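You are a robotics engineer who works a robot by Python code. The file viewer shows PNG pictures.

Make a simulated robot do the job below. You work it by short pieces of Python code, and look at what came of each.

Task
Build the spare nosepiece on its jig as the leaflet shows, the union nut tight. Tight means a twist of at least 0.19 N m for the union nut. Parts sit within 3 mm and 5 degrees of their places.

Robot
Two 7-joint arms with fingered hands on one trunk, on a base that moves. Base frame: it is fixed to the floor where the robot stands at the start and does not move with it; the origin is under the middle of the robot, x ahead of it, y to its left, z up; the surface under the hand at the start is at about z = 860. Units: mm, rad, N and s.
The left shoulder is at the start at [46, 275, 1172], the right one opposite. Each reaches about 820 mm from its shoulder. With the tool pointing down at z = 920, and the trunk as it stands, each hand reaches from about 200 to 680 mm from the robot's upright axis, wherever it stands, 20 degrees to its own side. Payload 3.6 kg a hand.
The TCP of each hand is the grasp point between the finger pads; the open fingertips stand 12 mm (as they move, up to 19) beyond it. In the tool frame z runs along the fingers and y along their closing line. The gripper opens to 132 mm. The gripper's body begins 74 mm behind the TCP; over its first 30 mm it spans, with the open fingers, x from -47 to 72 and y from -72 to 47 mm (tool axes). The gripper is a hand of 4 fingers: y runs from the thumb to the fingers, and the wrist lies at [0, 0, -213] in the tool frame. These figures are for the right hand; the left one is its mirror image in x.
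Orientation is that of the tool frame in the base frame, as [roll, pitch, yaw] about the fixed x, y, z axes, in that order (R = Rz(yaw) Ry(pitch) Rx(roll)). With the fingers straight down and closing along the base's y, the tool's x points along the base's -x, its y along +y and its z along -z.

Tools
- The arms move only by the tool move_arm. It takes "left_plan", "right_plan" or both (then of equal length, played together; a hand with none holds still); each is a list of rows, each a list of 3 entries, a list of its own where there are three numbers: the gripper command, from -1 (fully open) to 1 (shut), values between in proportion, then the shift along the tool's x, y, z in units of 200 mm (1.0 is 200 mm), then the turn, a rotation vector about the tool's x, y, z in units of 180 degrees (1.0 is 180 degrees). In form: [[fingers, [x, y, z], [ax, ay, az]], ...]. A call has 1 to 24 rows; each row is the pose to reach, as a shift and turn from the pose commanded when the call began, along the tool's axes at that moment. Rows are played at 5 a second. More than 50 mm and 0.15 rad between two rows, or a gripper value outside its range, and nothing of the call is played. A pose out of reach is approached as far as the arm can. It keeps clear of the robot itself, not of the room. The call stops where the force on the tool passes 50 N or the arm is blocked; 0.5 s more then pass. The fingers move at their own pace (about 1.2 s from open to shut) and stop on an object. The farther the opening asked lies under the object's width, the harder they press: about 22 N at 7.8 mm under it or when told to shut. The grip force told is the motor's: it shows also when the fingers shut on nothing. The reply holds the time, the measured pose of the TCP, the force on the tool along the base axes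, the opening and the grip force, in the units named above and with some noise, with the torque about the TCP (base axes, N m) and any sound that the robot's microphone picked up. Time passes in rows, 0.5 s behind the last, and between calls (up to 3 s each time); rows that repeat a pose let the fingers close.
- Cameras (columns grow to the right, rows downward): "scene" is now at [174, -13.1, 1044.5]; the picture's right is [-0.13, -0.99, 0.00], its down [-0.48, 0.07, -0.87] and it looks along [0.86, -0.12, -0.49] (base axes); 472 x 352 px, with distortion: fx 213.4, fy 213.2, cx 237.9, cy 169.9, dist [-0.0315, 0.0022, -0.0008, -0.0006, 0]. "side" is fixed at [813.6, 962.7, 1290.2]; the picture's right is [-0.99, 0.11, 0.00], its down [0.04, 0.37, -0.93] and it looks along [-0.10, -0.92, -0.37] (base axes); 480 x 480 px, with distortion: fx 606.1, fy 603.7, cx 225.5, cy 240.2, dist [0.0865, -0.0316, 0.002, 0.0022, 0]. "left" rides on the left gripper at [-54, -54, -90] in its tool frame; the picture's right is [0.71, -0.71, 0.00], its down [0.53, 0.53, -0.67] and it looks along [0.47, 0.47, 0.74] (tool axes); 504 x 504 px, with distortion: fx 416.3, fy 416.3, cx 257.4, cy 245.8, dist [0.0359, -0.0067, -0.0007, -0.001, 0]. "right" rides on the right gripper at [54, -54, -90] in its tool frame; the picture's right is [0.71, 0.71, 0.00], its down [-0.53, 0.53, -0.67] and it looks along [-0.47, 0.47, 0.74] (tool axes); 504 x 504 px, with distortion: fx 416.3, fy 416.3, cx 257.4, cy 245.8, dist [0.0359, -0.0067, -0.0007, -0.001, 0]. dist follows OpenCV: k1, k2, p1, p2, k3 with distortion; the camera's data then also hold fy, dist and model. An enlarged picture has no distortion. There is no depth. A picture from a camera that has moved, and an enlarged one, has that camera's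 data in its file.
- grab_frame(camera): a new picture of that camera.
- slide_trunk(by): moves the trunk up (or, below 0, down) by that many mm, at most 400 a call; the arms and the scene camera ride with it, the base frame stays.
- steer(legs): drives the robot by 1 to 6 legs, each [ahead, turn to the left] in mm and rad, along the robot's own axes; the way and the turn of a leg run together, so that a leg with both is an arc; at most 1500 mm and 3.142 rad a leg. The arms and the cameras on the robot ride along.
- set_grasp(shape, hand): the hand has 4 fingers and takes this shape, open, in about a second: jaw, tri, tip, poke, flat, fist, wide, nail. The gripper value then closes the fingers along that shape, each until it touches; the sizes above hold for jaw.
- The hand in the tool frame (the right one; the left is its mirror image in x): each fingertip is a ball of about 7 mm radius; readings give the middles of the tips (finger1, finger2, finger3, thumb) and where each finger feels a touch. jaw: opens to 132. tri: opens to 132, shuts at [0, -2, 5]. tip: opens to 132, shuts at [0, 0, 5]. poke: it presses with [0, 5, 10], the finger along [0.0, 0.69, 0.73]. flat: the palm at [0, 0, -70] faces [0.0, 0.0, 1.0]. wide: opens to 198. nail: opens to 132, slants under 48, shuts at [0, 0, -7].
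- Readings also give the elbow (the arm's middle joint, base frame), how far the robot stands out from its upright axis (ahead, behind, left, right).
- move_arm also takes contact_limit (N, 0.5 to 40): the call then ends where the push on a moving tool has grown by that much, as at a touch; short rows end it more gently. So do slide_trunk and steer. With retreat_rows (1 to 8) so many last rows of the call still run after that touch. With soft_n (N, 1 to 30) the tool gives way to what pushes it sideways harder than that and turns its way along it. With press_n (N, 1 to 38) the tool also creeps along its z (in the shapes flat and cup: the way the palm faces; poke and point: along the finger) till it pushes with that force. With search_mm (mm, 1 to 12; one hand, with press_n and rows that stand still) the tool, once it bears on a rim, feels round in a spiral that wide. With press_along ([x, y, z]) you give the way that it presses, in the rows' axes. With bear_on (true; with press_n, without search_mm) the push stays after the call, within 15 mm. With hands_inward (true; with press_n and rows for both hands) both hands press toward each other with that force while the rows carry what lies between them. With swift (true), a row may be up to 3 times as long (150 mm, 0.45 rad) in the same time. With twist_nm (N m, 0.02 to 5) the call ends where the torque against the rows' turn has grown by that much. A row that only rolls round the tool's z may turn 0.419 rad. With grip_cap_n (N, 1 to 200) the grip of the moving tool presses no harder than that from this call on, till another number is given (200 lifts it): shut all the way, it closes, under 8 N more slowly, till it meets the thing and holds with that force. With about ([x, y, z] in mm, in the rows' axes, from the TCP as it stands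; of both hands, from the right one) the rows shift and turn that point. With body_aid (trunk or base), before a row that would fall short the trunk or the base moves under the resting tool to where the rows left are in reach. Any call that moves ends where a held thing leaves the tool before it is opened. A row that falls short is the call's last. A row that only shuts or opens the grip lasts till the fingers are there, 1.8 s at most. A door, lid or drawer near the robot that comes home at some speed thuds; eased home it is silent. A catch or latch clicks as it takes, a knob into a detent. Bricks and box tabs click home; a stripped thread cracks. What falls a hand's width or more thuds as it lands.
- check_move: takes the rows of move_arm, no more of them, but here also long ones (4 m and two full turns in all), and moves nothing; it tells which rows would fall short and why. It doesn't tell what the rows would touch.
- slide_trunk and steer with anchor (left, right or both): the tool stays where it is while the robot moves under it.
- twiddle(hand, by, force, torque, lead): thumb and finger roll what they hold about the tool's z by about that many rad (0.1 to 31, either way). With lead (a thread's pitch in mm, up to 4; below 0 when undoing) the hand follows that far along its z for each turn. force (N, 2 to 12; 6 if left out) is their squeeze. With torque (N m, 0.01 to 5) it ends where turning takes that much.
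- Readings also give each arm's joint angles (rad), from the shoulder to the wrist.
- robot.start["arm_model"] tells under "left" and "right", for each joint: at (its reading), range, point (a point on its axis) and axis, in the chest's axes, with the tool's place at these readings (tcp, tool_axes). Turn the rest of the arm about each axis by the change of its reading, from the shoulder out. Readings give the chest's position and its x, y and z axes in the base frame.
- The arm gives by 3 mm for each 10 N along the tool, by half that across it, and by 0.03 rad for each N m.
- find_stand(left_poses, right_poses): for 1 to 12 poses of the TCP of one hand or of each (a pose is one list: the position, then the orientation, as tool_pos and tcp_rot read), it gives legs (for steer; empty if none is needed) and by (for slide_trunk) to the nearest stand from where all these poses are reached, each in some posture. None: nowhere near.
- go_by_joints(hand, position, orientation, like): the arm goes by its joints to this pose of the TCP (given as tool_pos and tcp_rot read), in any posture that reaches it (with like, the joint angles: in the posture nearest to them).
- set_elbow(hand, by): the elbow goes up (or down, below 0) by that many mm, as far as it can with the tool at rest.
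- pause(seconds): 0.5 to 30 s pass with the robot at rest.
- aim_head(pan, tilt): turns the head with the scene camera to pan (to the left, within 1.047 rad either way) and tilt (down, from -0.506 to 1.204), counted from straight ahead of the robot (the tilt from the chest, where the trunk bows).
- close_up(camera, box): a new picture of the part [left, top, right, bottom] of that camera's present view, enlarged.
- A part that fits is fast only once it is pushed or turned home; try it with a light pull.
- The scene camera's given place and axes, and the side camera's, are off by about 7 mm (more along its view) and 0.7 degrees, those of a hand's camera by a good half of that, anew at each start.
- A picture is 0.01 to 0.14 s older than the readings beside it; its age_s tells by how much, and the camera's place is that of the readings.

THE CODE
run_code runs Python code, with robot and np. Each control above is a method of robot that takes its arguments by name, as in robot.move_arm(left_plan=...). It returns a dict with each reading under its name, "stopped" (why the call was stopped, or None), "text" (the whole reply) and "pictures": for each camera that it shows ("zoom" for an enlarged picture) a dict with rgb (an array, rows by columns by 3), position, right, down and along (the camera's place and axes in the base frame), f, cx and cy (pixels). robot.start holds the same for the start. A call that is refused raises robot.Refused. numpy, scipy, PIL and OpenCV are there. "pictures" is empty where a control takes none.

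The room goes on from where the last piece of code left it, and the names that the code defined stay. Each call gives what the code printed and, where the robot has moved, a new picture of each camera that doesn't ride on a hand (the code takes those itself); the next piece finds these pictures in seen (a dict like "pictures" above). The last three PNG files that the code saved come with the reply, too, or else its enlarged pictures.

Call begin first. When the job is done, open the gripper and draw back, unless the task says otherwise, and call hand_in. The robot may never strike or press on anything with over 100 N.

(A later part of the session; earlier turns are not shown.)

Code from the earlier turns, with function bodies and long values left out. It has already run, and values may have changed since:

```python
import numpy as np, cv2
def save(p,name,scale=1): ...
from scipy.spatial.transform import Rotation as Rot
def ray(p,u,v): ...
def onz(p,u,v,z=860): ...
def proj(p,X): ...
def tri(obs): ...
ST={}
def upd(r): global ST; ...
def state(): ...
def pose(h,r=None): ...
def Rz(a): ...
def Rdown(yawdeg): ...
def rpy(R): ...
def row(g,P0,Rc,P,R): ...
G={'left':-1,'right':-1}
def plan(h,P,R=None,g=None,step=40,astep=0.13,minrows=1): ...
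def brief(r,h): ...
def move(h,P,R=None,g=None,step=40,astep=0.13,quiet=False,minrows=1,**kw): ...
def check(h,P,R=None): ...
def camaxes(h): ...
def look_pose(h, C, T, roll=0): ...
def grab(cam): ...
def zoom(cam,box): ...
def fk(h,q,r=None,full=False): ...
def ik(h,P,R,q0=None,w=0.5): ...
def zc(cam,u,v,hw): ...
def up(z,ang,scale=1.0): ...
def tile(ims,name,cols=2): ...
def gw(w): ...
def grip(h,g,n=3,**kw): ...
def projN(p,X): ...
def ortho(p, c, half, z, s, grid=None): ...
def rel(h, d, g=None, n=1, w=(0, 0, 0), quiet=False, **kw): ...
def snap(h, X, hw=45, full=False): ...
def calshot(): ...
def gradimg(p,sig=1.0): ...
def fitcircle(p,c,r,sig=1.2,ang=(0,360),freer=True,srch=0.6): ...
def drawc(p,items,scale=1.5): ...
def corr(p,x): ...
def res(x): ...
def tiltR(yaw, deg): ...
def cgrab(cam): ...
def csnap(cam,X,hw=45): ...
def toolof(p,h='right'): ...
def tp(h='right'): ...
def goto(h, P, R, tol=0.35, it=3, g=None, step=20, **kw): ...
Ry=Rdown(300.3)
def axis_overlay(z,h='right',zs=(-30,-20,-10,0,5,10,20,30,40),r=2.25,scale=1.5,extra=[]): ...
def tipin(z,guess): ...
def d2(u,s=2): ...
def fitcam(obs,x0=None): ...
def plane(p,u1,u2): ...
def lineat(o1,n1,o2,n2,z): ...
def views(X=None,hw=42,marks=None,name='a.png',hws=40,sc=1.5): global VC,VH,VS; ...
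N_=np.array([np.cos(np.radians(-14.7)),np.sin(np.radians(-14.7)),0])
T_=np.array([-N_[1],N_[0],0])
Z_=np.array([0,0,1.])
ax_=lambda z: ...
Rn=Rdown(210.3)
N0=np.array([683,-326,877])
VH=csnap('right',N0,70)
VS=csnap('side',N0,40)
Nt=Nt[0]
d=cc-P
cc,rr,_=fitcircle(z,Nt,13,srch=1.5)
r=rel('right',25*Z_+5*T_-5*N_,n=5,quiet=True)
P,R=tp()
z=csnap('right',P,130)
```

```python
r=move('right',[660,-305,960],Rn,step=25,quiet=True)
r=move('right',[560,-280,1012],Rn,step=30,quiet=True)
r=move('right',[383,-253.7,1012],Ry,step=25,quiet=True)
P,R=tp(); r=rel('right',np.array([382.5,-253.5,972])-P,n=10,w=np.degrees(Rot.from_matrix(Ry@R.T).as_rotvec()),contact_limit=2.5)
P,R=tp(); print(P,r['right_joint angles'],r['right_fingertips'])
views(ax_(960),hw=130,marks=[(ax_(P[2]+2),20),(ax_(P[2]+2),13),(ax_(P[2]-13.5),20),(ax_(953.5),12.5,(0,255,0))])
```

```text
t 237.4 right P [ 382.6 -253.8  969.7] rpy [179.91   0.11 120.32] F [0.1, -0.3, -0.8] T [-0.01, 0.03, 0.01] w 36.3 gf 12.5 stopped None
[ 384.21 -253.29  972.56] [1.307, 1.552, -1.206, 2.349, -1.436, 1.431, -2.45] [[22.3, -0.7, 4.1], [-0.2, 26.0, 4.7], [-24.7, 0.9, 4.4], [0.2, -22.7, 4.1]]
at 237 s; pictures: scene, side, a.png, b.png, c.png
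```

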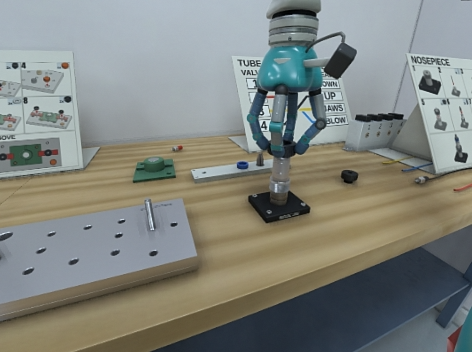

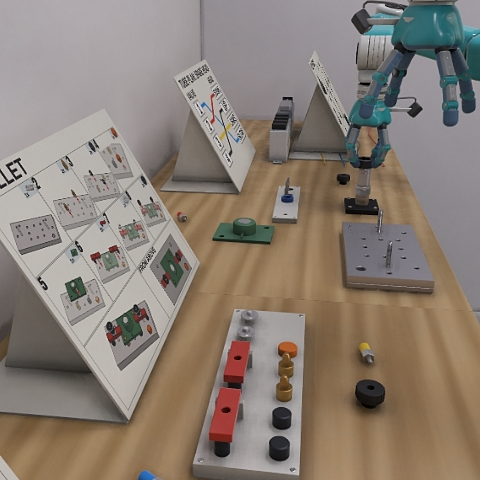

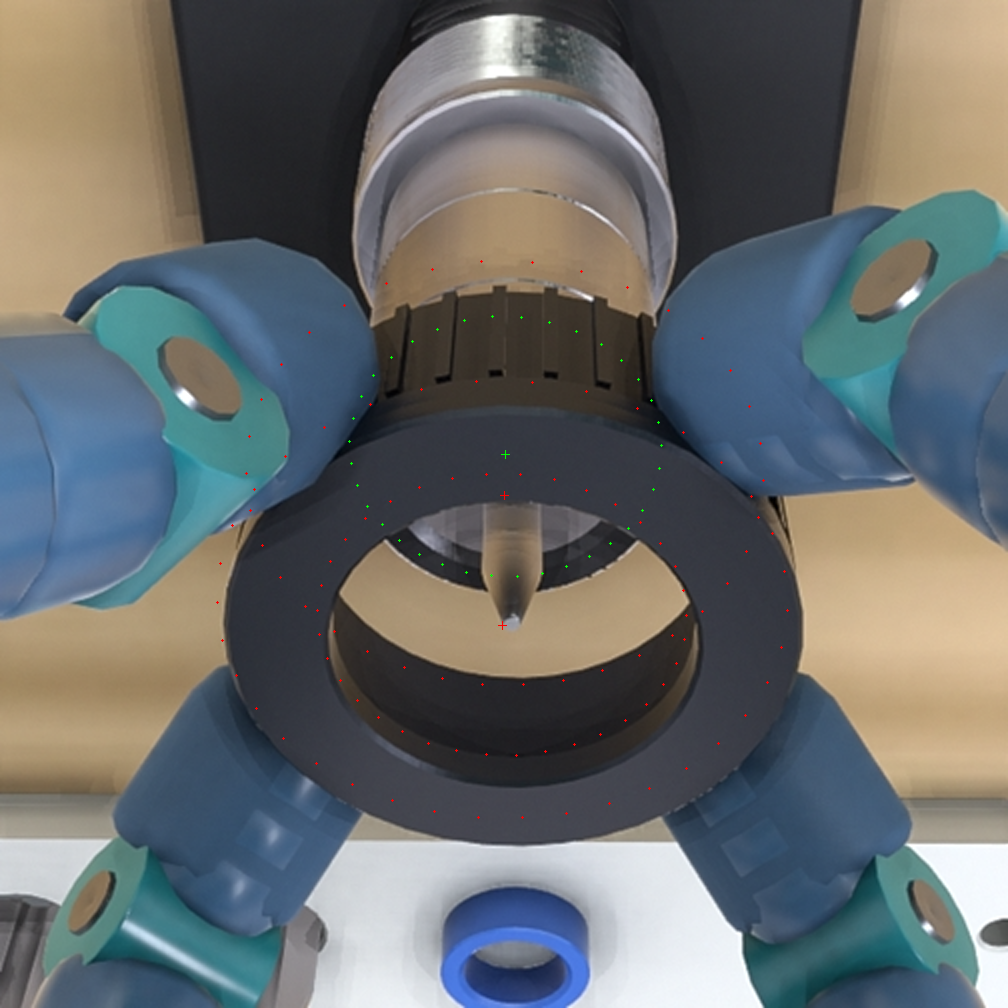

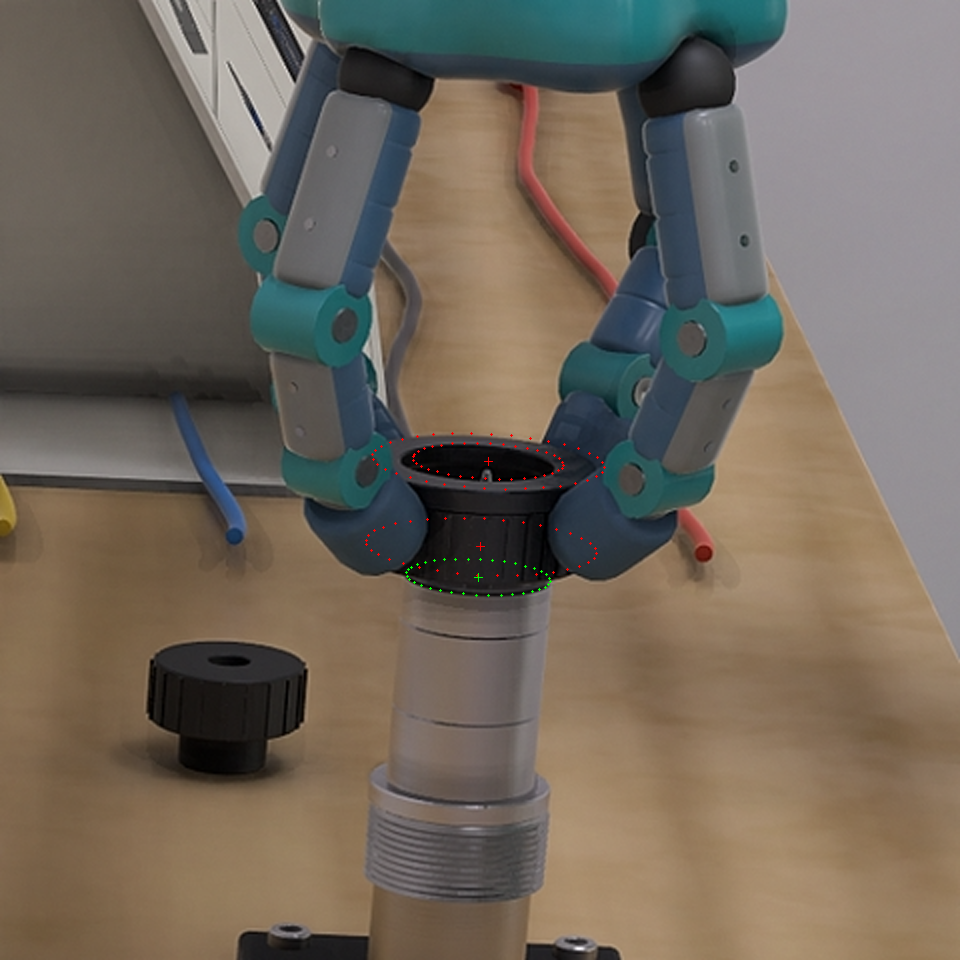

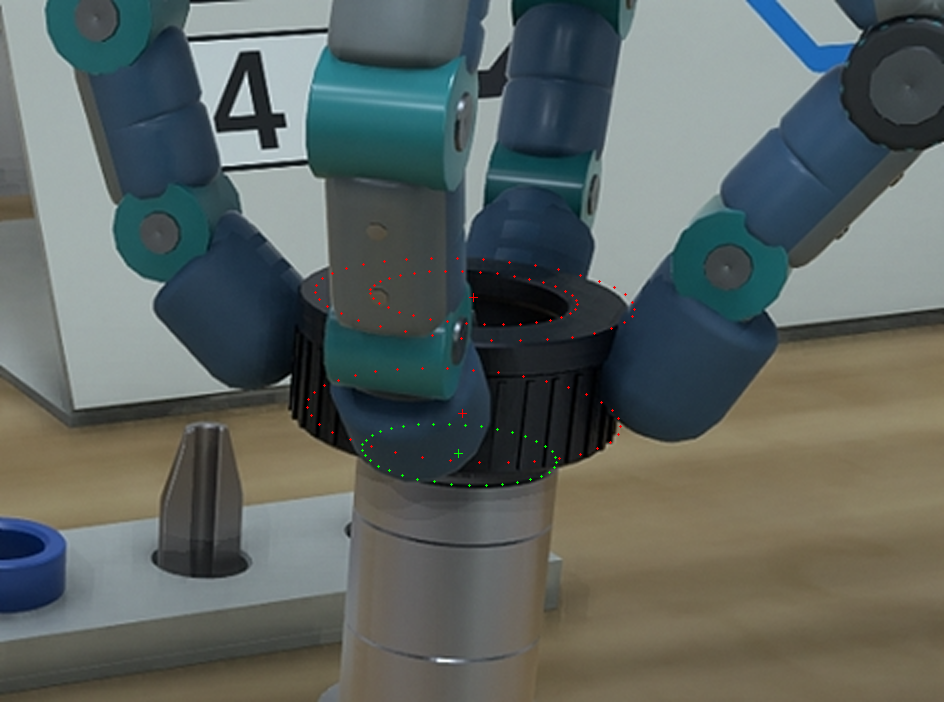

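```python
r=rel('right',-0.6*N_-0.1*T_-8*Z_,n=4,contact_limit=2.5)
if not r['stopped']: r=rel('right',-18*Z_,n=14,contact_limit=2.5)
if not r['stopped']: r=rel('right',-26*Z_,n=22,contact_limit=2.5)
r=state(); P,R=tp(); print(r['right_mean force'],P)
views(ax_(P[2]-5),hw=130,marks=[(ax_(P[2]+1.5),20),(ax_(P[2]+1.5),13),(ax_(P[2]-14),20)])
```

```text
t 238.7 right P [ 382.4 -253.8  963.4] rpy [179.91   0.11 120.32] F [0.0, 0.1, -0.3] T [0.0, -0.02, 0.01] w 36.7 gf 12.5 stopped None
t 242.0 right P [ 381.9 -253.6  944.9] rpy [179.91   0.11 120.32] F [0.2, 0.8, -1.1] T [-0.01, -0.01, -0.01] w 36.7 gf 11.9 stopped None
t 246.6 right P [ 382.1 -253.5  922.2] rpy [-179.97    0.    120.32] F [-2.5, 0.2, 1.4] T [0.03, 0.06, 0.01] w 34.6 gf 12.6 stopped stopped in row 21 (right hand): the force on the tool changed by as much as was asked; the commanded pose now lies on the row's line, as far along as the tool got
[-0.97, 0.21, 0.98] [ 381.61 -254.23  923.77]
at 247 s; pictures: scene, side, a.png, b.png, c.png
```

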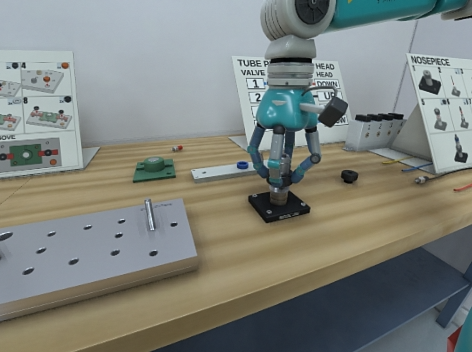

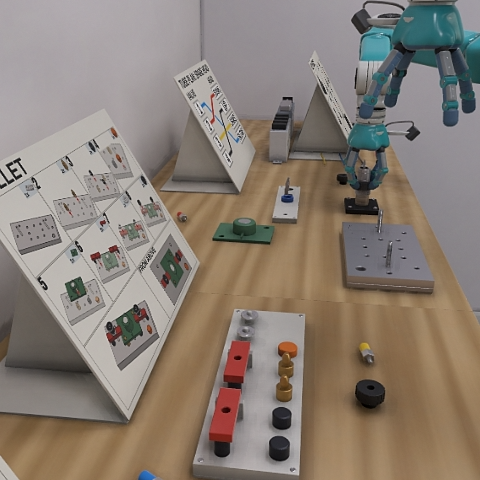

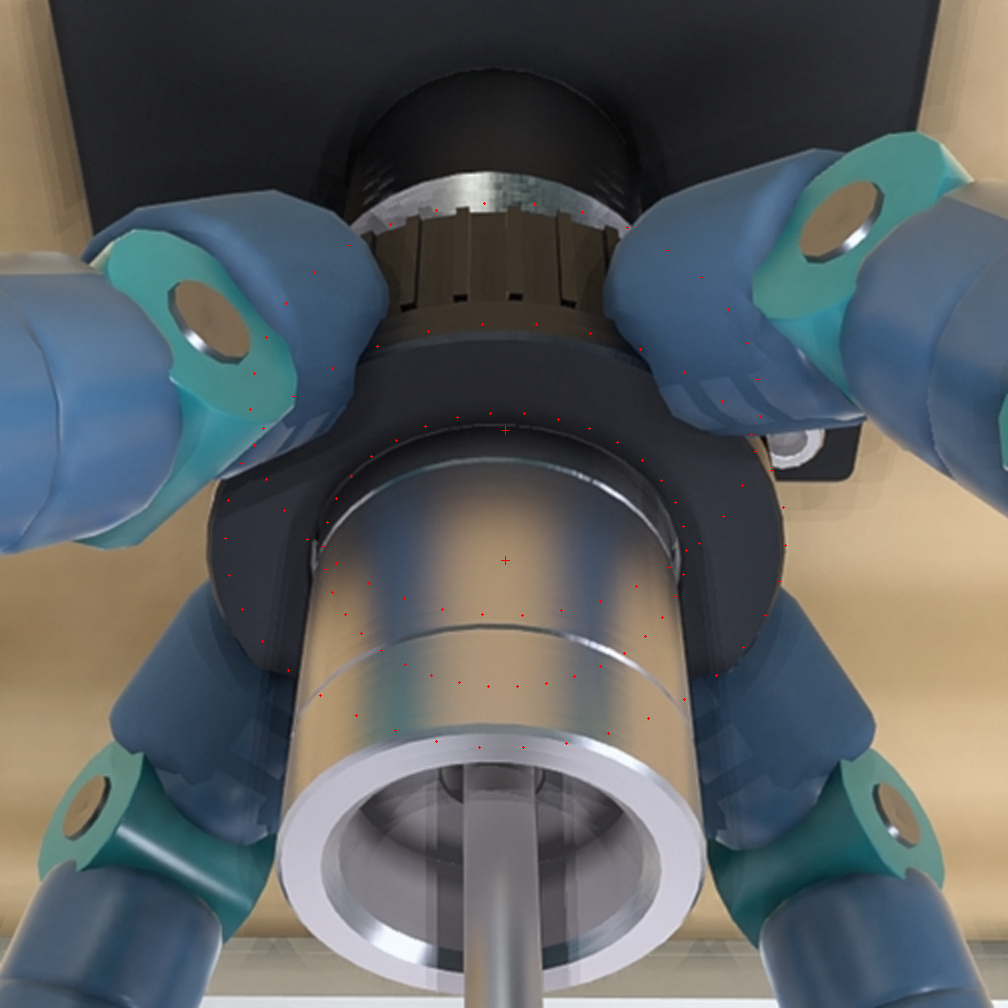

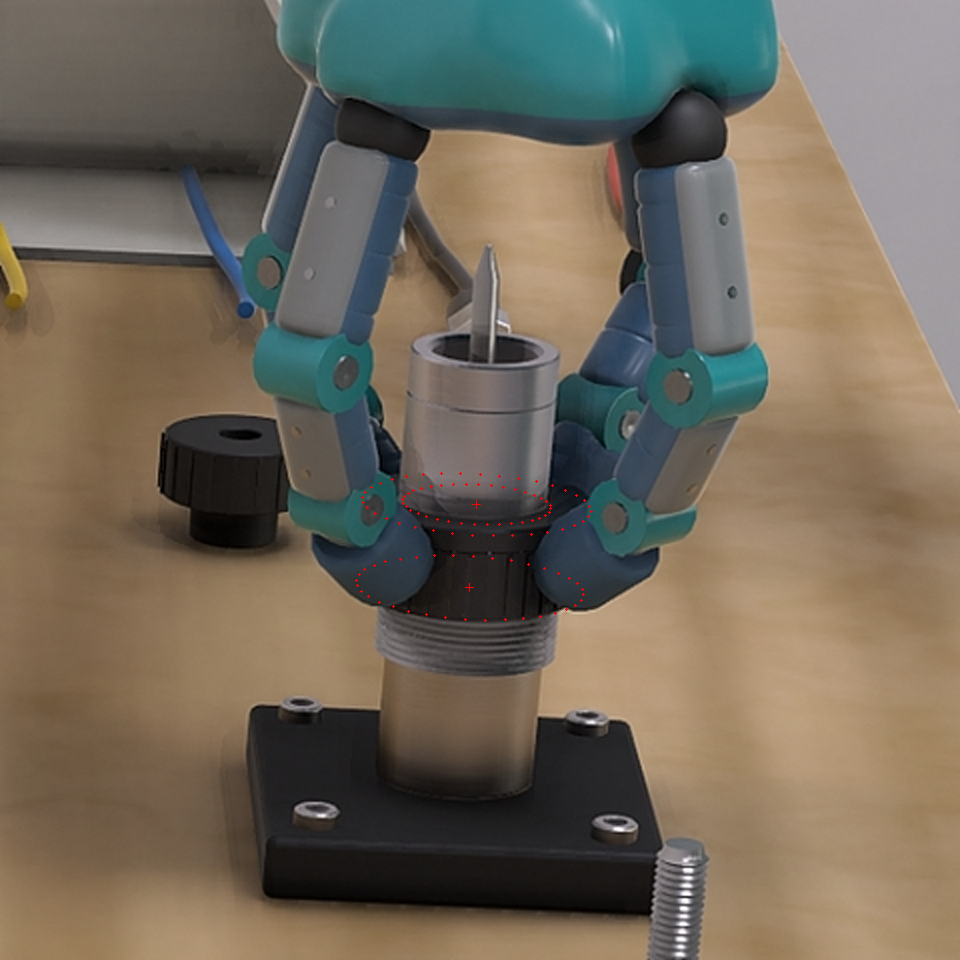

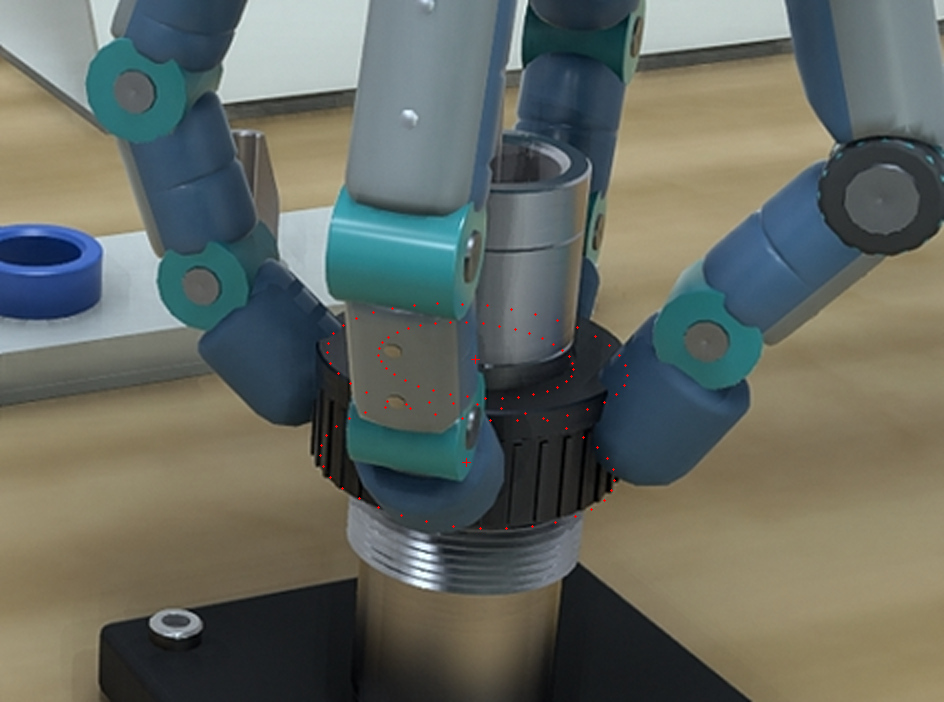

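```python
r=grip('right',gw(54))
P,R=tp(); print(P)
views(ax_(920),hw=130,marks=[(ax_(925),20),(ax_(925),13),(ax_(909.5),20),(ax_(953.5),12.5,(0,255,0)),(ax_(973),1,(0,255,0))])
```

```text
t 248.7 right P [ 382.2 -253.   921.9] rpy [179.91   0.11 120.32] F [0.7, 0.1, 0.4] T [-0.03, 0.0, 0.0] w 52.9 gf 0.1 stopped None
[ 381.72 -254.03  923.44]
at 249 s; pictures: scene, side, a.png, b.png, c.png
```

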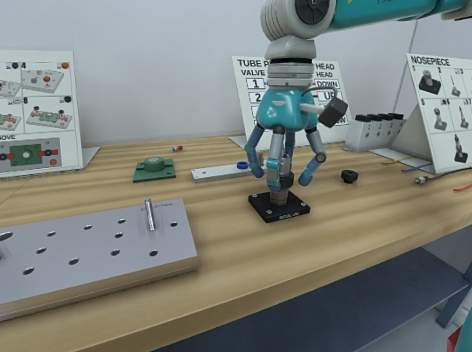

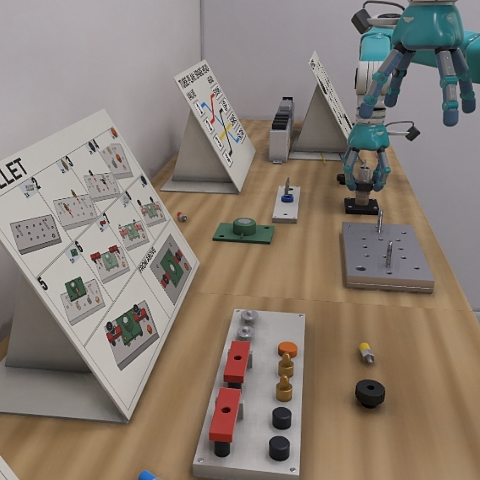

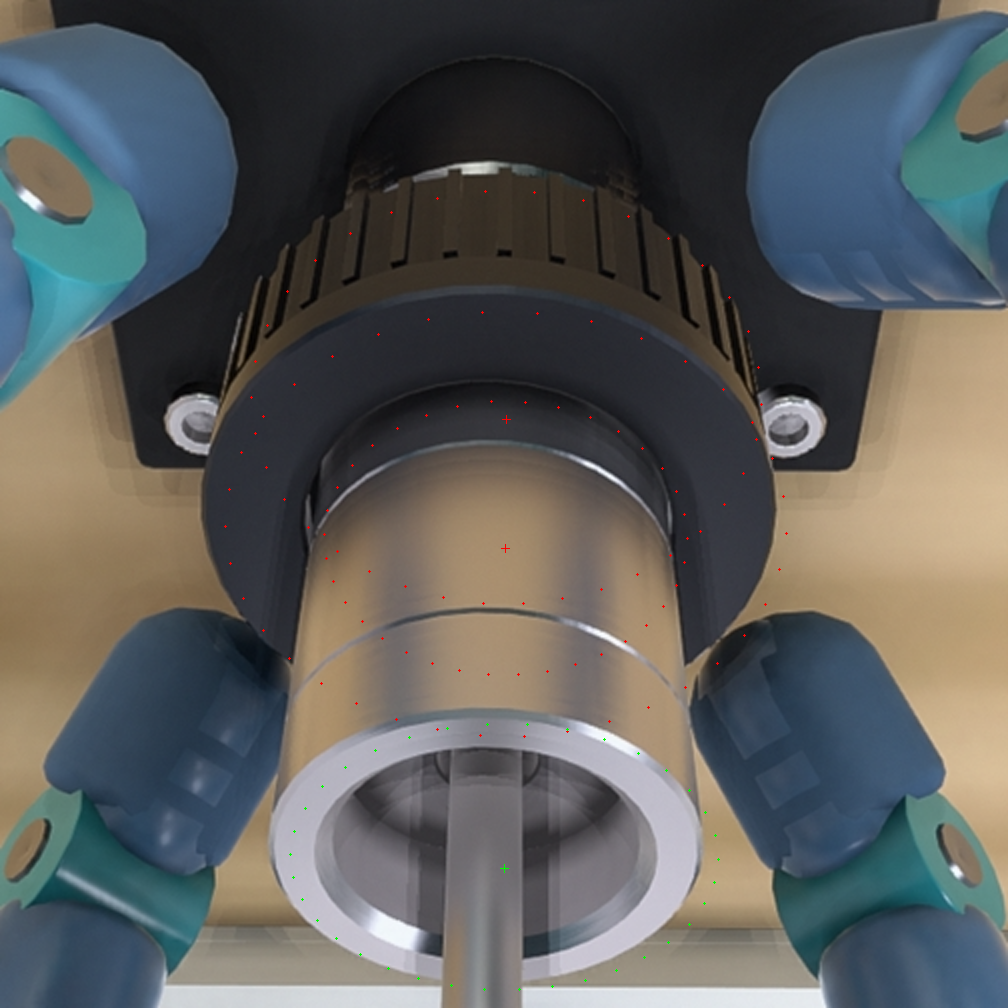

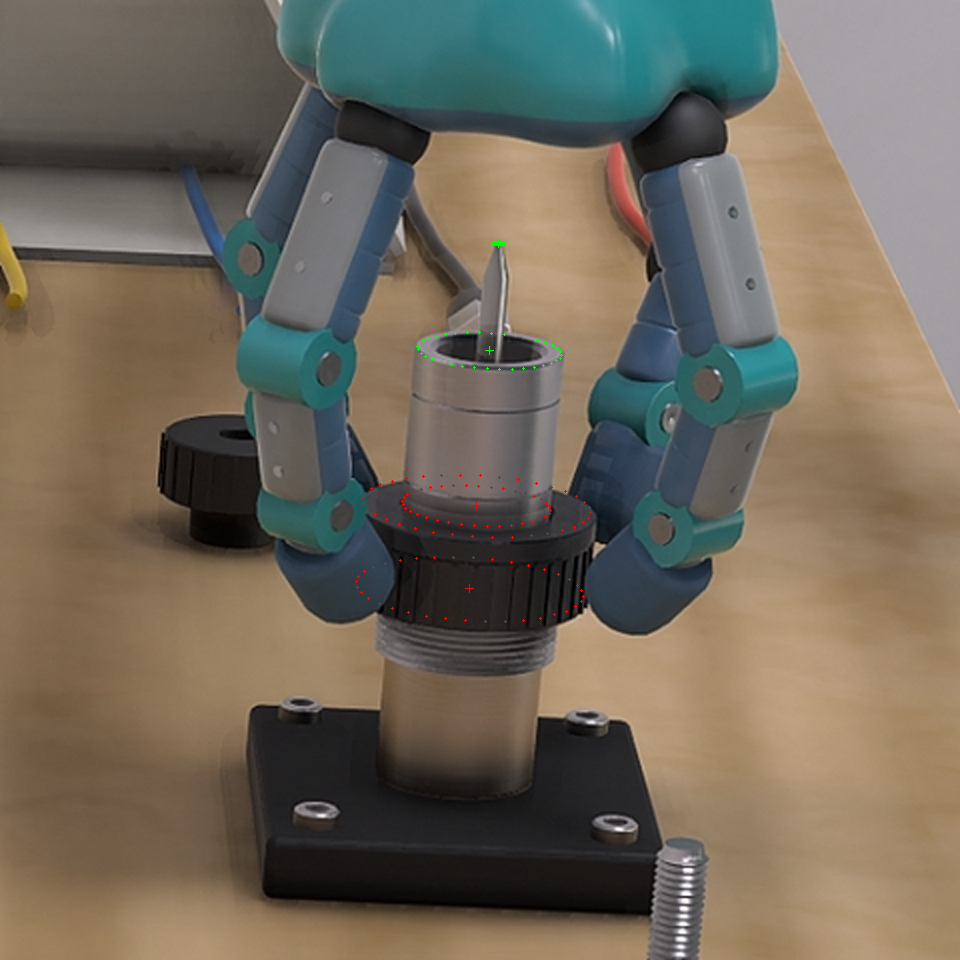

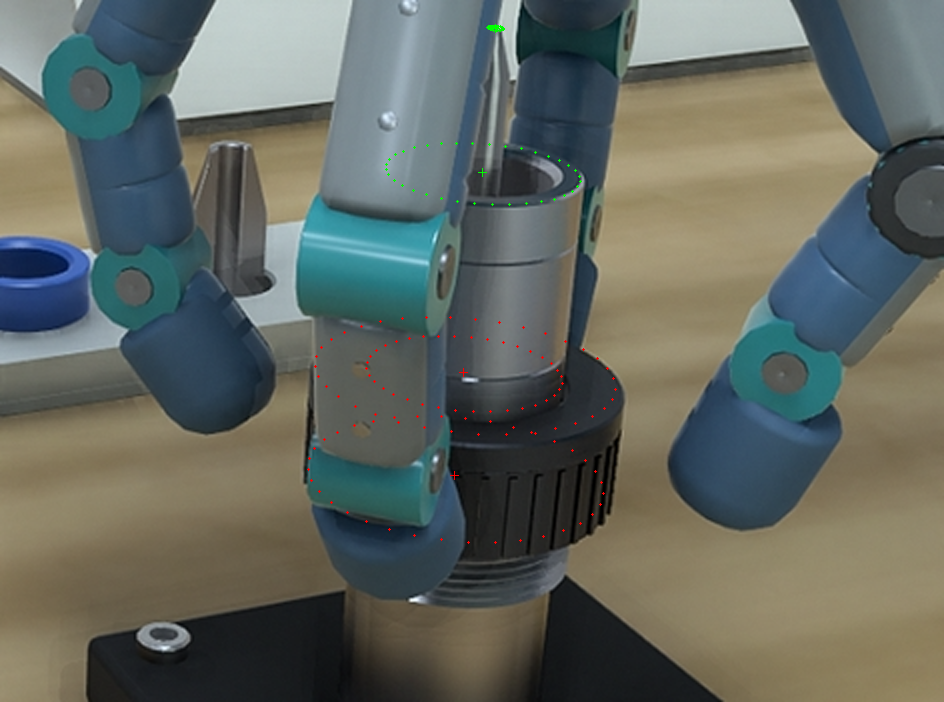

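```python
def roll(h,ang,per=0.2,dz=0,g=None,quiet=False,**kw):
    if g is not None: G[h]=g
    n=int(np.ceil(abs(ang)/per))
    rows=[[float(G[h]),[0,0,float(dz*i/n/200)],[0,0,float(ang*i/n/np.pi)]] for i in range(1,n+1)]
    r=upd(robot.move_arm(**{h+'_plan':rows},**kw))
    if not quiet or r['stopped']: brief(r,h)
    ex=[k for k in r if k not in KEYS0]
    if ex: print({k:r[k] for k in ex})
    return r
KEYS0=set(ST.keys())|{'right_mean force','left_mean force','right_touch',"right joints allow a turn about the tool's z of"}
r=rel('right',-2.5*Z_+0.3*N_,n=2,quiet=True)
r=grip('right',1,grip_cap_n=8); print(r.get('right_touch'),r['right_fingertips'],r['right_mean force'])
r=roll('right',1.57,per=0.15,press_n=2.5,twist_nm=0.12); print(tp()[0])
if not r['stopped']:
    r=roll('right',1.57,per=0.15,press_n=2.5,twist_nm=0.12); print(tp()[0])
r=state(); print(r['right_mean force'],r['right_torque'],r['right_joint angles'])
views(ax_(920),hw=130,marks=[(ax_(923.3),20),(ax_(908),20)])
```

```text
t 250.9 right P [ 382.2 -253.5  920. ] rpy [179.91   0.11 120.32] F [1.1, 0.8, 0.3] T [0.0, -0.03, 0.0] w 35.5 gf 5.3 stopped None
[[20.2, -0.3, 5.2], [-0.5, 20.8, 5.8], [-21.2, -0.5, 5.0], [0.0, -19.5, 4.6]] [[23.8, -0.6, 4.4], [0.4, 25.1, 6.1], [-25.9, 0.1, 4.9], [-0.5, -25.3, 5.1]] [0.36, -0.04, 0.17]
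t 253.6 right P [ 383.3 -252.7  918.1] rpy [179.74   0.06  30.42] F [2.7, -0.6, 2.9] T [0.01, -0.05, 0.05] w 37.0 gf 8.3 stopped None
[ 382.16 -253.25  919.86]
t 256.2 right P [ 383.7 -254.3  918.6] rpy [179.68  -0.11 -59.76] F [3.2, -2.3, 0.9] T [0.0, -0.01, 0.03] w 36.7 gf 8.6 stopped None
[ 383.51 -254.7   918.99]
[2.8, -2.16, 0.91] [-0.04, 0.0, 0.06] [1.093, 1.482, -1.141, 2.342, -1.6, 1.403, 0.719]
at 257 s; pictures: scene, side, a.png, b.png, c.png
```

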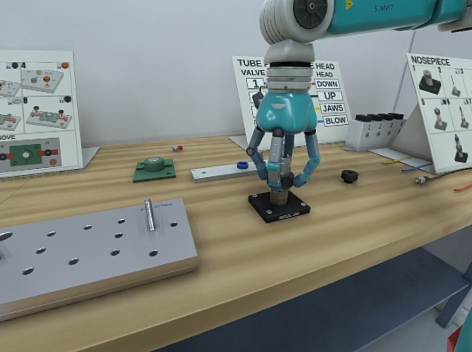

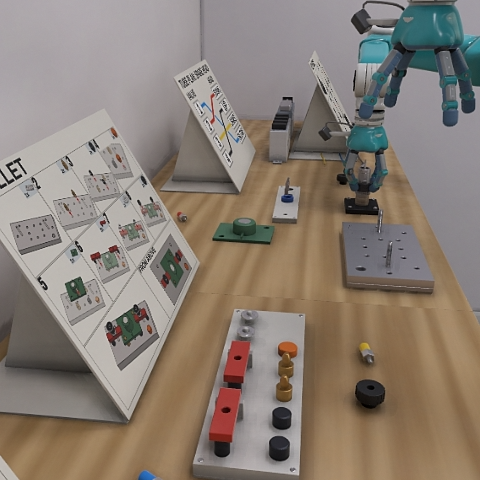

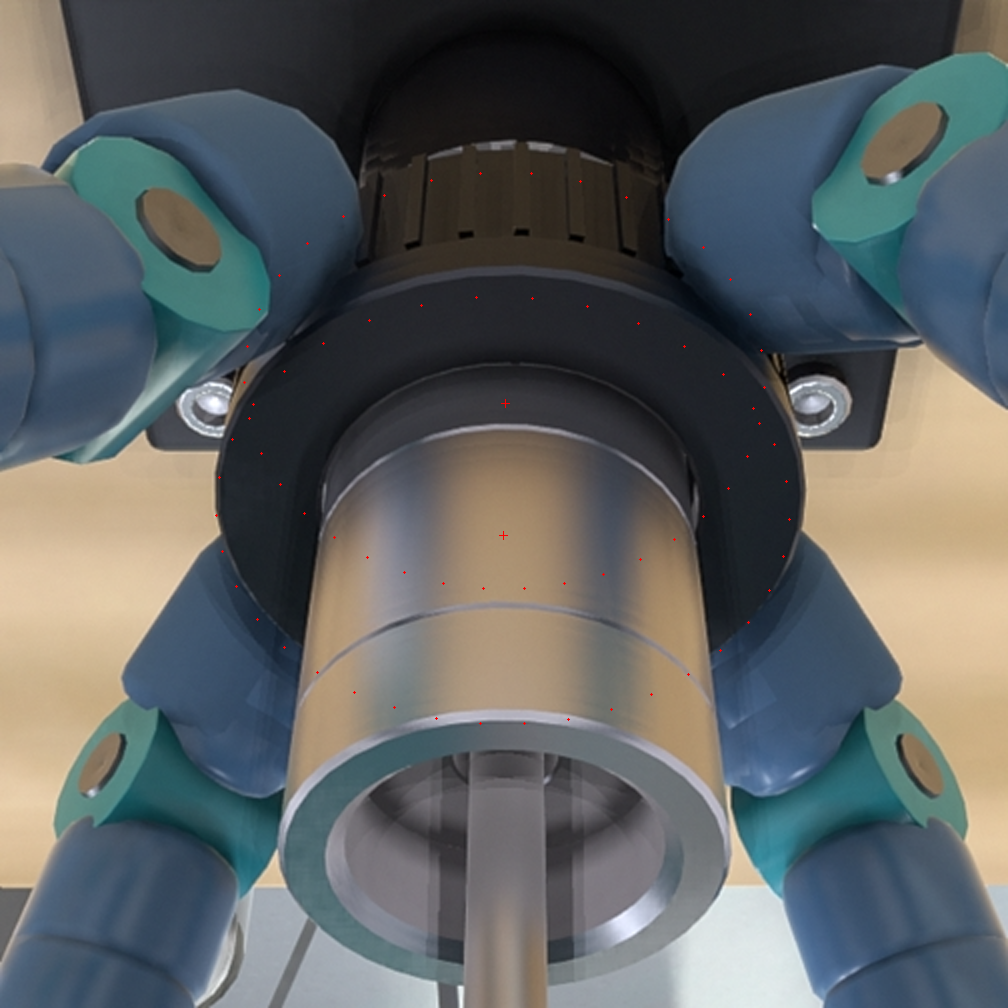

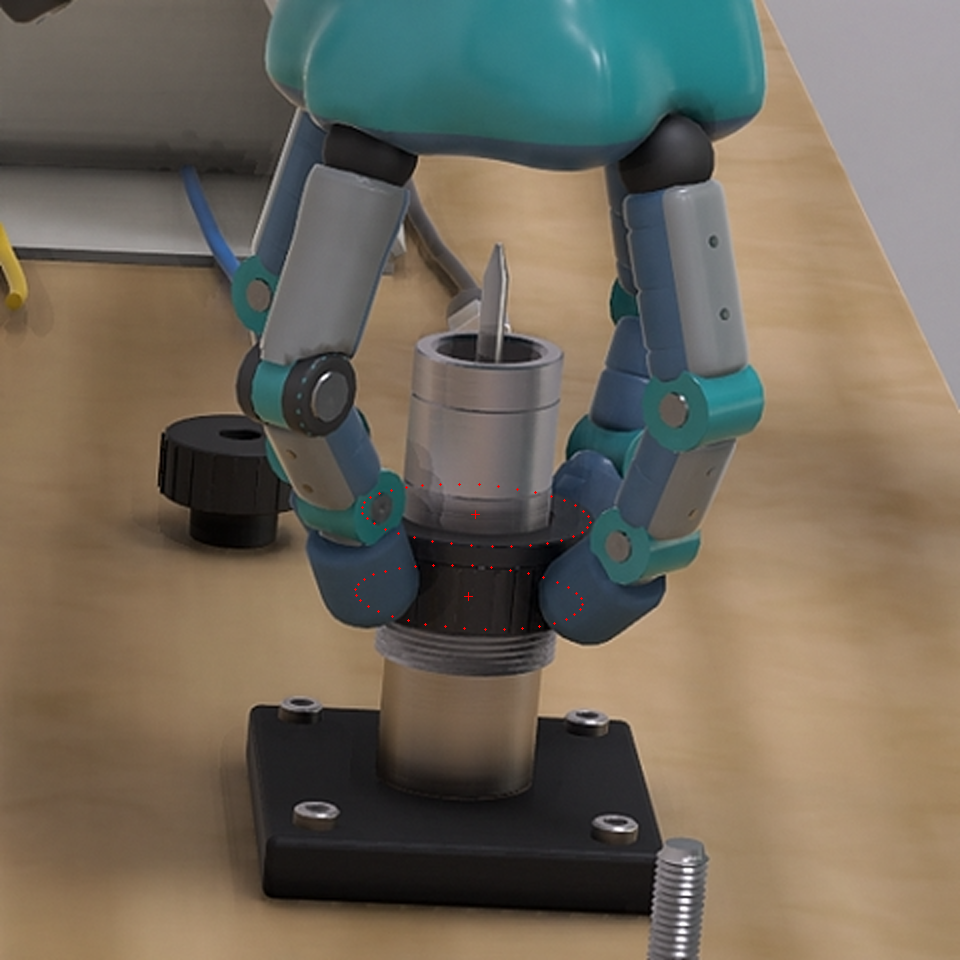

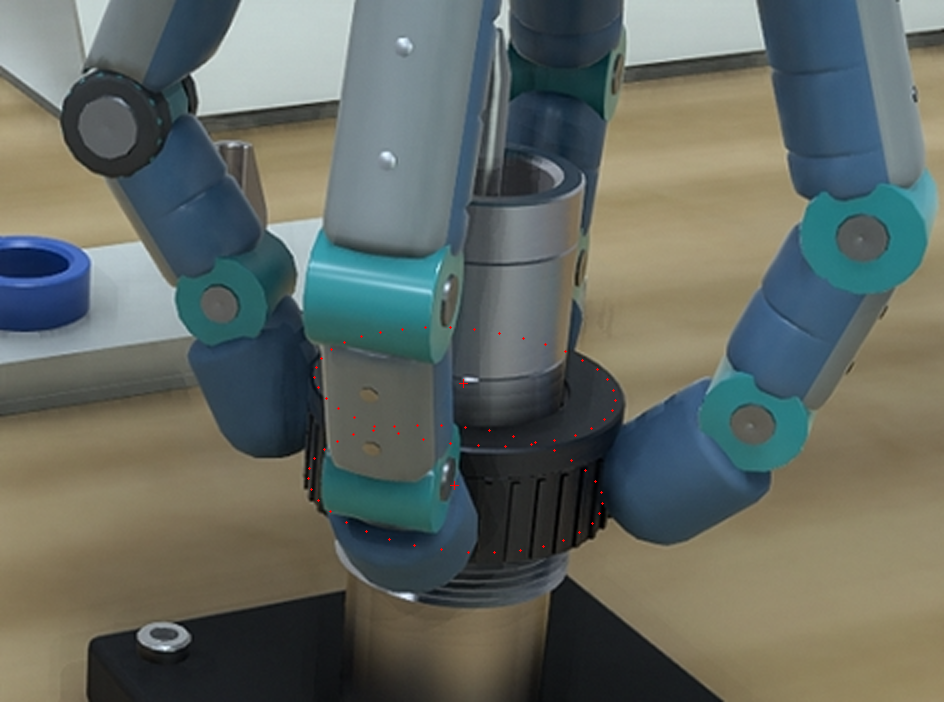

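```python
def nutpic(): return zoom('side',[322,150,402,230])
NP=[nutpic()]
def back(ang,dz=0):
    r=grip('right',gw(54),n=1)
    r=roll('right',-ang/2,per=0.4,quiet=True); r=roll('right',-ang/2,per=0.4,quiet=True,dz=dz)
    return r
def stroke(tot=4.7,per=0.2,tw=0.12,parts=3,cap=8):
    r=grip('right',1,n=2,grip_cap_n=cap)
    done=0
    for k in range(parts):
        q7=ST['right_joint angles'][6]
        r=roll('right',tot/parts,per=per,press_n=2.0,twist_nm=tw); done+=r['right_joint angles'][6]-q7
        if r['stopped']: break
    NP.append(nutpic()); print('turned',round(done,2),'z',tp()[0],r['right_joint angles'])
    return r,done
r=rel('right',0.7*N_,quiet=True)
r=roll('right',1.57,per=0.2,press_n=2.0,twist_nm=0.12); NP.append(nutpic())
TOT=4.71
if not r['stopped']:
    back(4.71); r,dn_=stroke(4.71); TOT+=dn_
tile([cv2.resize(p_['rgb'][120:400,120:360],None,fx=2,fy=2,interpolation=cv2.INTER_CUBIC) for p_ in NP],'a.png',3)
```

```text
t 259.1 right P [ 383.3 -252.7  916.9] rpy [-179.85   -0.17 -149.2 ] F [0.6, -1.7, 2.0] T [0.03, 0.02, 0.04] w 37.1 gf 8.1 stopped None
t 260.4 right P [ 383.2 -254.9  917.5] rpy [-179.91   -0.17 -149.14] F [-0.1, -0.1, 0.1] T [-0.01, 0.01, 0.01] w 53.8 gf 0.1 stopped None
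t 265.2 right P [ 383.6 -253.9  917.8] rpy [-179.74    0.    120.44] F [0.2, -0.6, -0.1] T [-0.02, 0.0, -0.03] w 36.3 gf 5.5 stopped None
t 267.3 right P [ 383.8 -253.7  916. ] rpy [-179.85    0.46   30.48] F [0.7, -2.0, 2.7] T [0.02, -0.01, 0.01] w 36.5 gf 8.0 stopped None
t 269.4 right P [ 383.4 -253.6  915.6] rpy [179.68   0.11 -59.47] F [-0.4, -3.1, 1.9] T [0.03, 0.05, 0.05] w 36.1 gf 8.3 stopped None
t 271.5 right P [ 381.7 -252.9  915.6] rpy [-179.91    0.06 -149.31] F [1.3, -1.0, 2.2] T [0.02, 0.02, 0.07] w 36.1 gf 7.5 stopped None
turned 4.71 z [ 382.7  -252.82  915.89] [0.981, 1.461, -0.993, 2.346, -1.609, 1.463, 2.283]
at 272 s; pictures: scene, side, a.png
```

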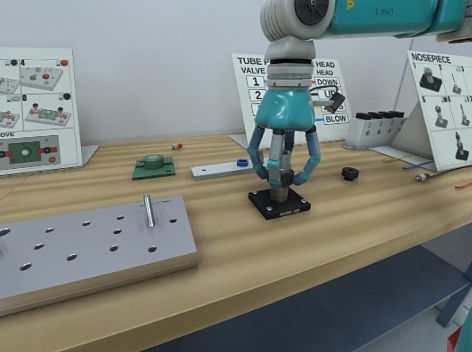

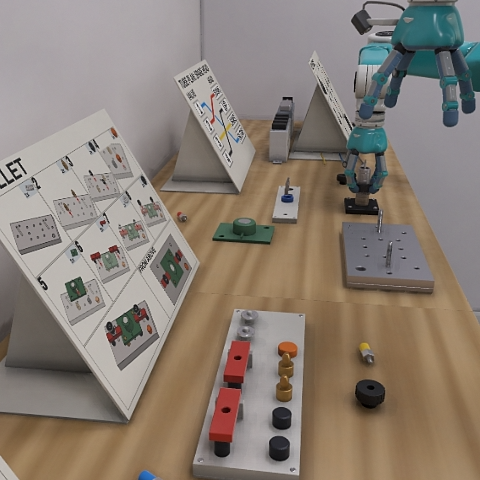

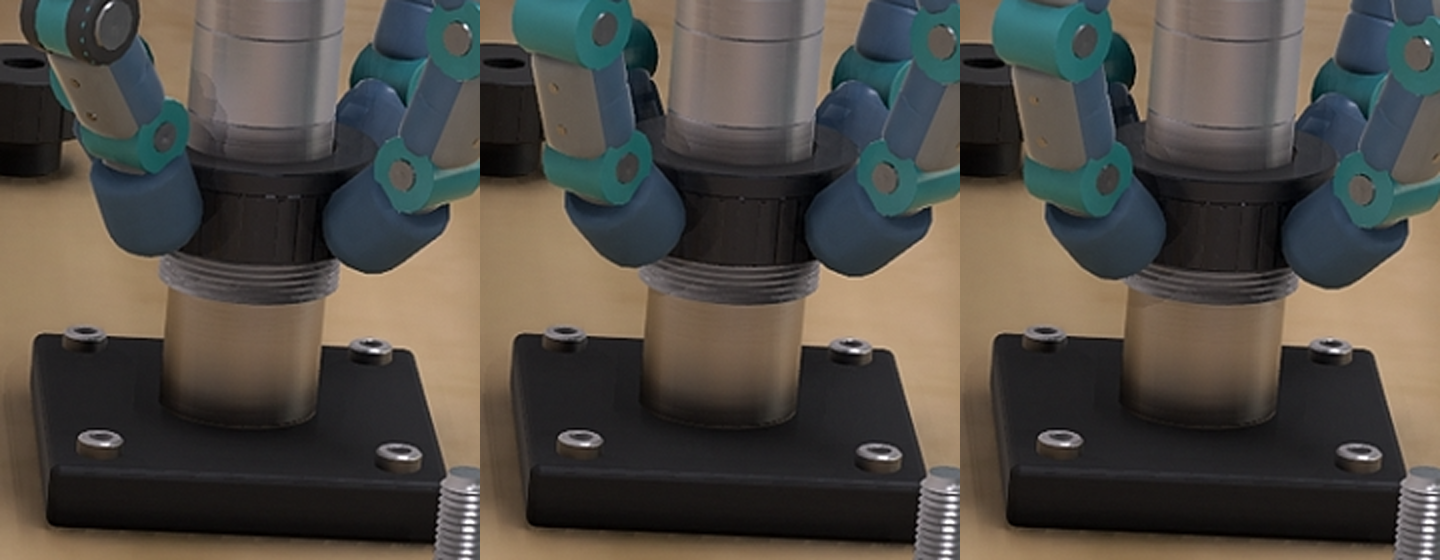

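```python
last=4.71
for k in range(3):
    P=tp()[0]
    back(last,dz=-1.2 if P[2]<916.5-k*1.1 else 0)
    r,last=stroke(4.71,per=0.17); TOT+=last
    if r['stopped']: break
print(TOT)
tile([cv2.resize(p_['rgb'][120:400,120:360],None,fx=2,fy=2,interpolation=cv2.INTER_CUBIC) for p_ in NP],'a.png',3)
```

```text
t 272.7 right P [ 382.5 -253.5  914.9] rpy [-179.97   -0.17 -149.31] F [-0.7, -0.6, 0.5] T [0.0, 0.0, 0.03] w 52.5 gf 0.0 stopped None
t 277.3 right P [ 382.3 -254.3  916.4] rpy [-179.79   -0.06  120.38] F [-0.7, 1.1, -0.8] T [0.0, 0.0, 0.02] w 34.8 gf 5.9 stopped None
t 279.7 right P [ 383.6 -254.1  916.1] rpy [-179.74    0.46   30.37] F [2.8, -0.1, 3.2] T [0.03, -0.06, 0.02] w 33.3 gf 8.2 stopped None
t 282.2 right P [ 383.4 -254.4  916. ] rpy [179.91  -0.17 -59.42] F [1.3, -2.4, -0.1] T [0.06, -0.03, 0.03] w 33.7 gf 7.8 stopped None
t 284.6 right P [ 382.5 -253.5  915.2] rpy [-179.97   -0.06 -149.43] F [0.4, -3.4, 2.0] T [-0.04, -0.03, 0.07] w 33.6 gf 8.0 stopped None
turned 4.71 z [ 382.42 -253.08  915.48] [0.845, 1.407, -0.841, 2.337, -1.646, 1.539, 2.279]
t 285.8 right P [ 382.9 -254.   915.6] rpy [-179.97   -0.11 -149.2 ] F [0.0, 0.4, 0.2] T [0.0, 0.02, 0.02] w 54.5 gf 0.0 stopped None
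t 290.4 right P [ 384.2 -254.1  913.6] rpy [-179.85    0.06  120.49] F [0.0, 0.1, -1.0] T [0.01, -0.05, 0.02] w 38.0 gf 5.5 stopped None
t 292.9 right P [ 383.1 -253.8  914.3] rpy [179.91   0.23  30.25] F [2.3, -1.0, 2.3] T [0.03, -0.02, 0.07] w 37.5 gf 8.3 stopped None
t 295.3 right P [ 383.1 -254.1  913.9] rpy [-179.97   -0.11  -59.7 ] F [0.2, -2.4, 2.9] T [0.01, -0.02, 0.01] w 37.6 gf 8.1 stopped None
t 297.9 right P [ 383.3 -254.3  913.4] rpy [-179.97   -0.52 -141.58] F [0.3, -2.4, 3.0] T [-0.03, -0.04, -0.22] w 37.4 gf 7.8 stopped stopped in row 10 (right hand): the torque grew by the amount asked; the commanded pose is now the measured one
{'stopped in row 10 (right hand)': 'the torque grew by the amount asked; the commanded pose is now the measured one'}
turned 4.57 z [ 383.33 -252.7   913.53] [0.768, 1.358, -0.756, 2.325, -1.672, 1.6, 2.138]
18.698
at 298 s; pictures: scene, side, a.png
```

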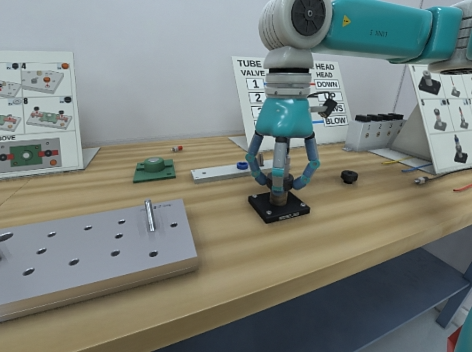

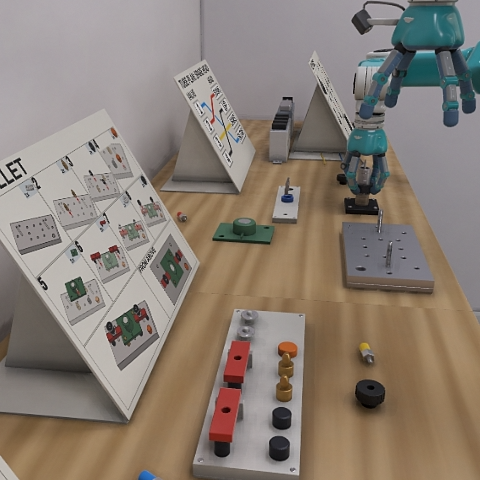

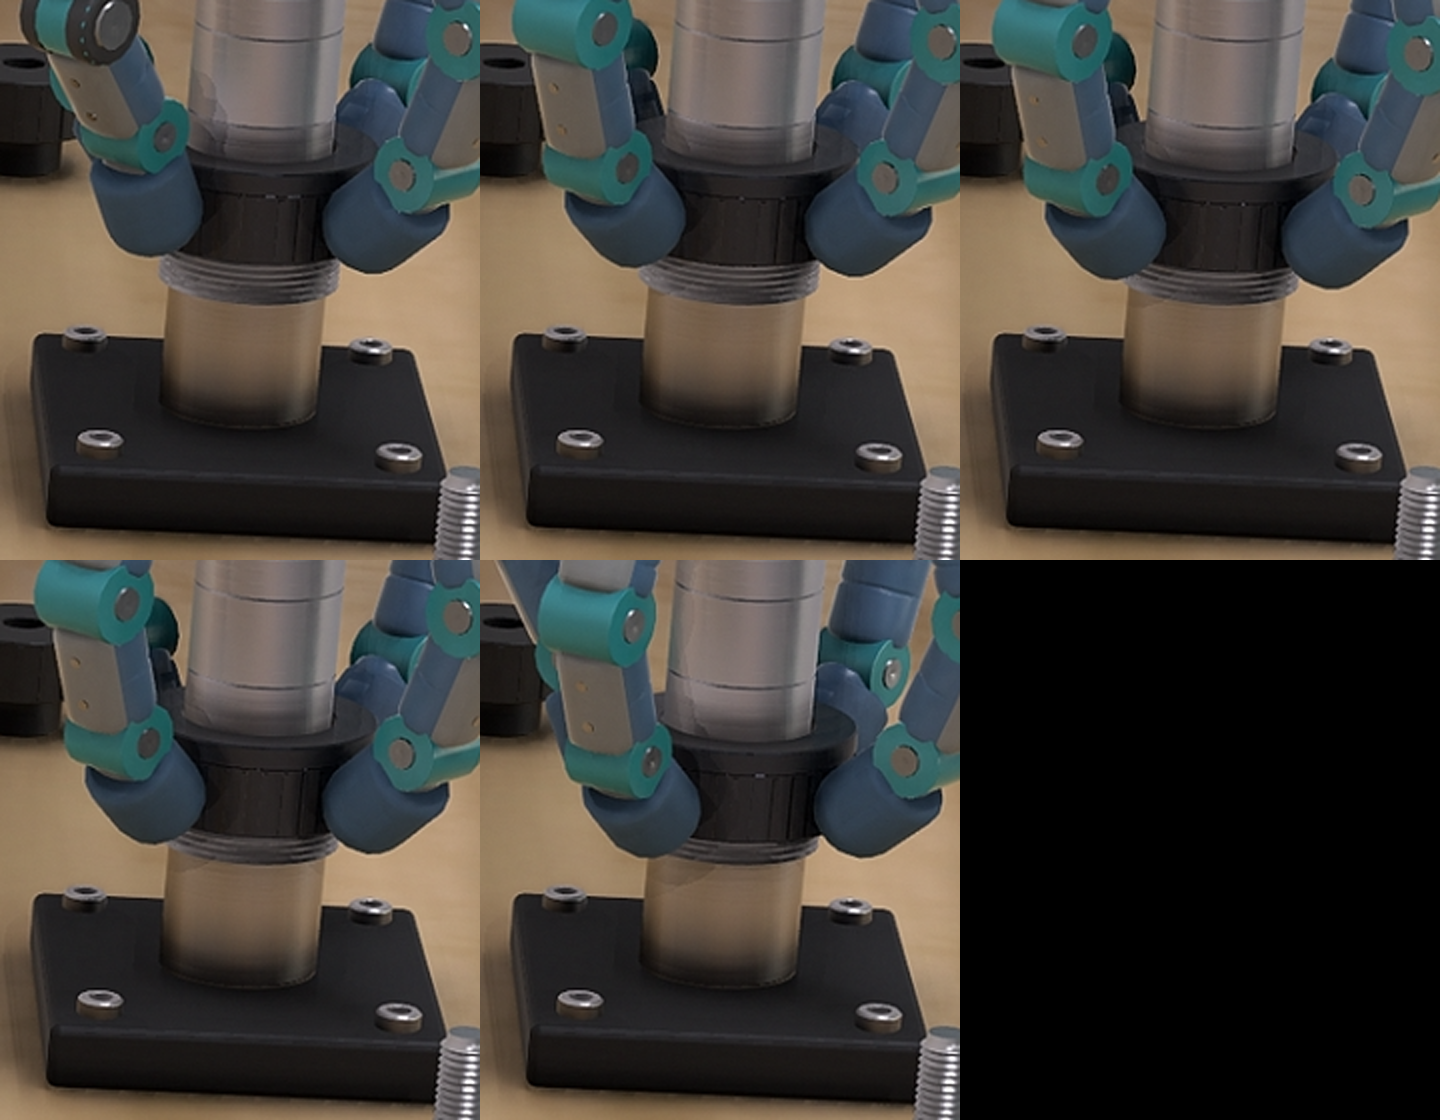

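```python
def tq(n=5):
    T=[]
    for i in range(n):
        r=state(); T.append(r['right_torque'])
    return np.mean(T,0)
print(tq(3),ST['right_mean force'])
zr0=zc('right',255,200,60)
r=grip('right',gw(54),n=1)
r=roll('right',-1.7,per=0.3,quiet=True)
T0=tq(6); print('zero',T0)
r=grip('right',1,n=4,grip_cap_n=14); print(r['right_fingertips'],r.get('right_touch')); print('gripped',tq(4),ST['right_mean force'])
Zs=[zc('right',255,170,60)]
for k in range(12):
    r=roll('right',0.03,per=0.015,quiet=True); T=tq(3); print(k,T,ST['right_mean force'],ST['right_joint angles'][6],np.degrees(ST['right_tcp_rot'][2]).round(2))
    Zs.append(zc('right',255,170,60))
    if T[2]>0.15: break
tile([z_['rgb'] for z_ in (Zs[0],Zs[-1])],'a.png',2)
```

```text
[-0.03 -0.06 -0.26] [0.19, -2.55, 2.69]
t 300.5 right P [ 383.5 -254.2  913. ] rpy [ 179.91   -0.52 -141.12] F [1.0, -0.8, -0.8] T [0.0, 0.0, -0.01] w 53.5 gf 0.2 stopped None
zero [0.   0.   0.01]
t 307.2 right P [ 383.5 -253.7  912.5] rpy [179.68  -0.11 -44.  ] F [0.9, 0.4, 0.0] T [-0.03, -0.06, -0.13] w 36.6 gf 13.8 stopped None
[[25.4, 0.1, 4.8], [-0.7, 25.1, 5.9], [-25.2, -1.0, 4.3], [0.6, -24.0, 5.5]] [[21.0, -1.5, 5.5], [0.9, 21.3, 5.6], [-20.6, 1.1, 5.1], [-0.9, -20.4, 5.1]]
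gripped [ 0.01 -0.02 -0.13] [1.73, 0.84, 0.23]
0 [-0.01 -0.05  0.03] [2.27, 0.28, -0.21] 0.452 -45.15
1 [ 0.01 -0.02  0.17] [3.52, 1.97, 0.1] 0.476 -46.52
at 314 s; pictures: scene, side, a.png
```

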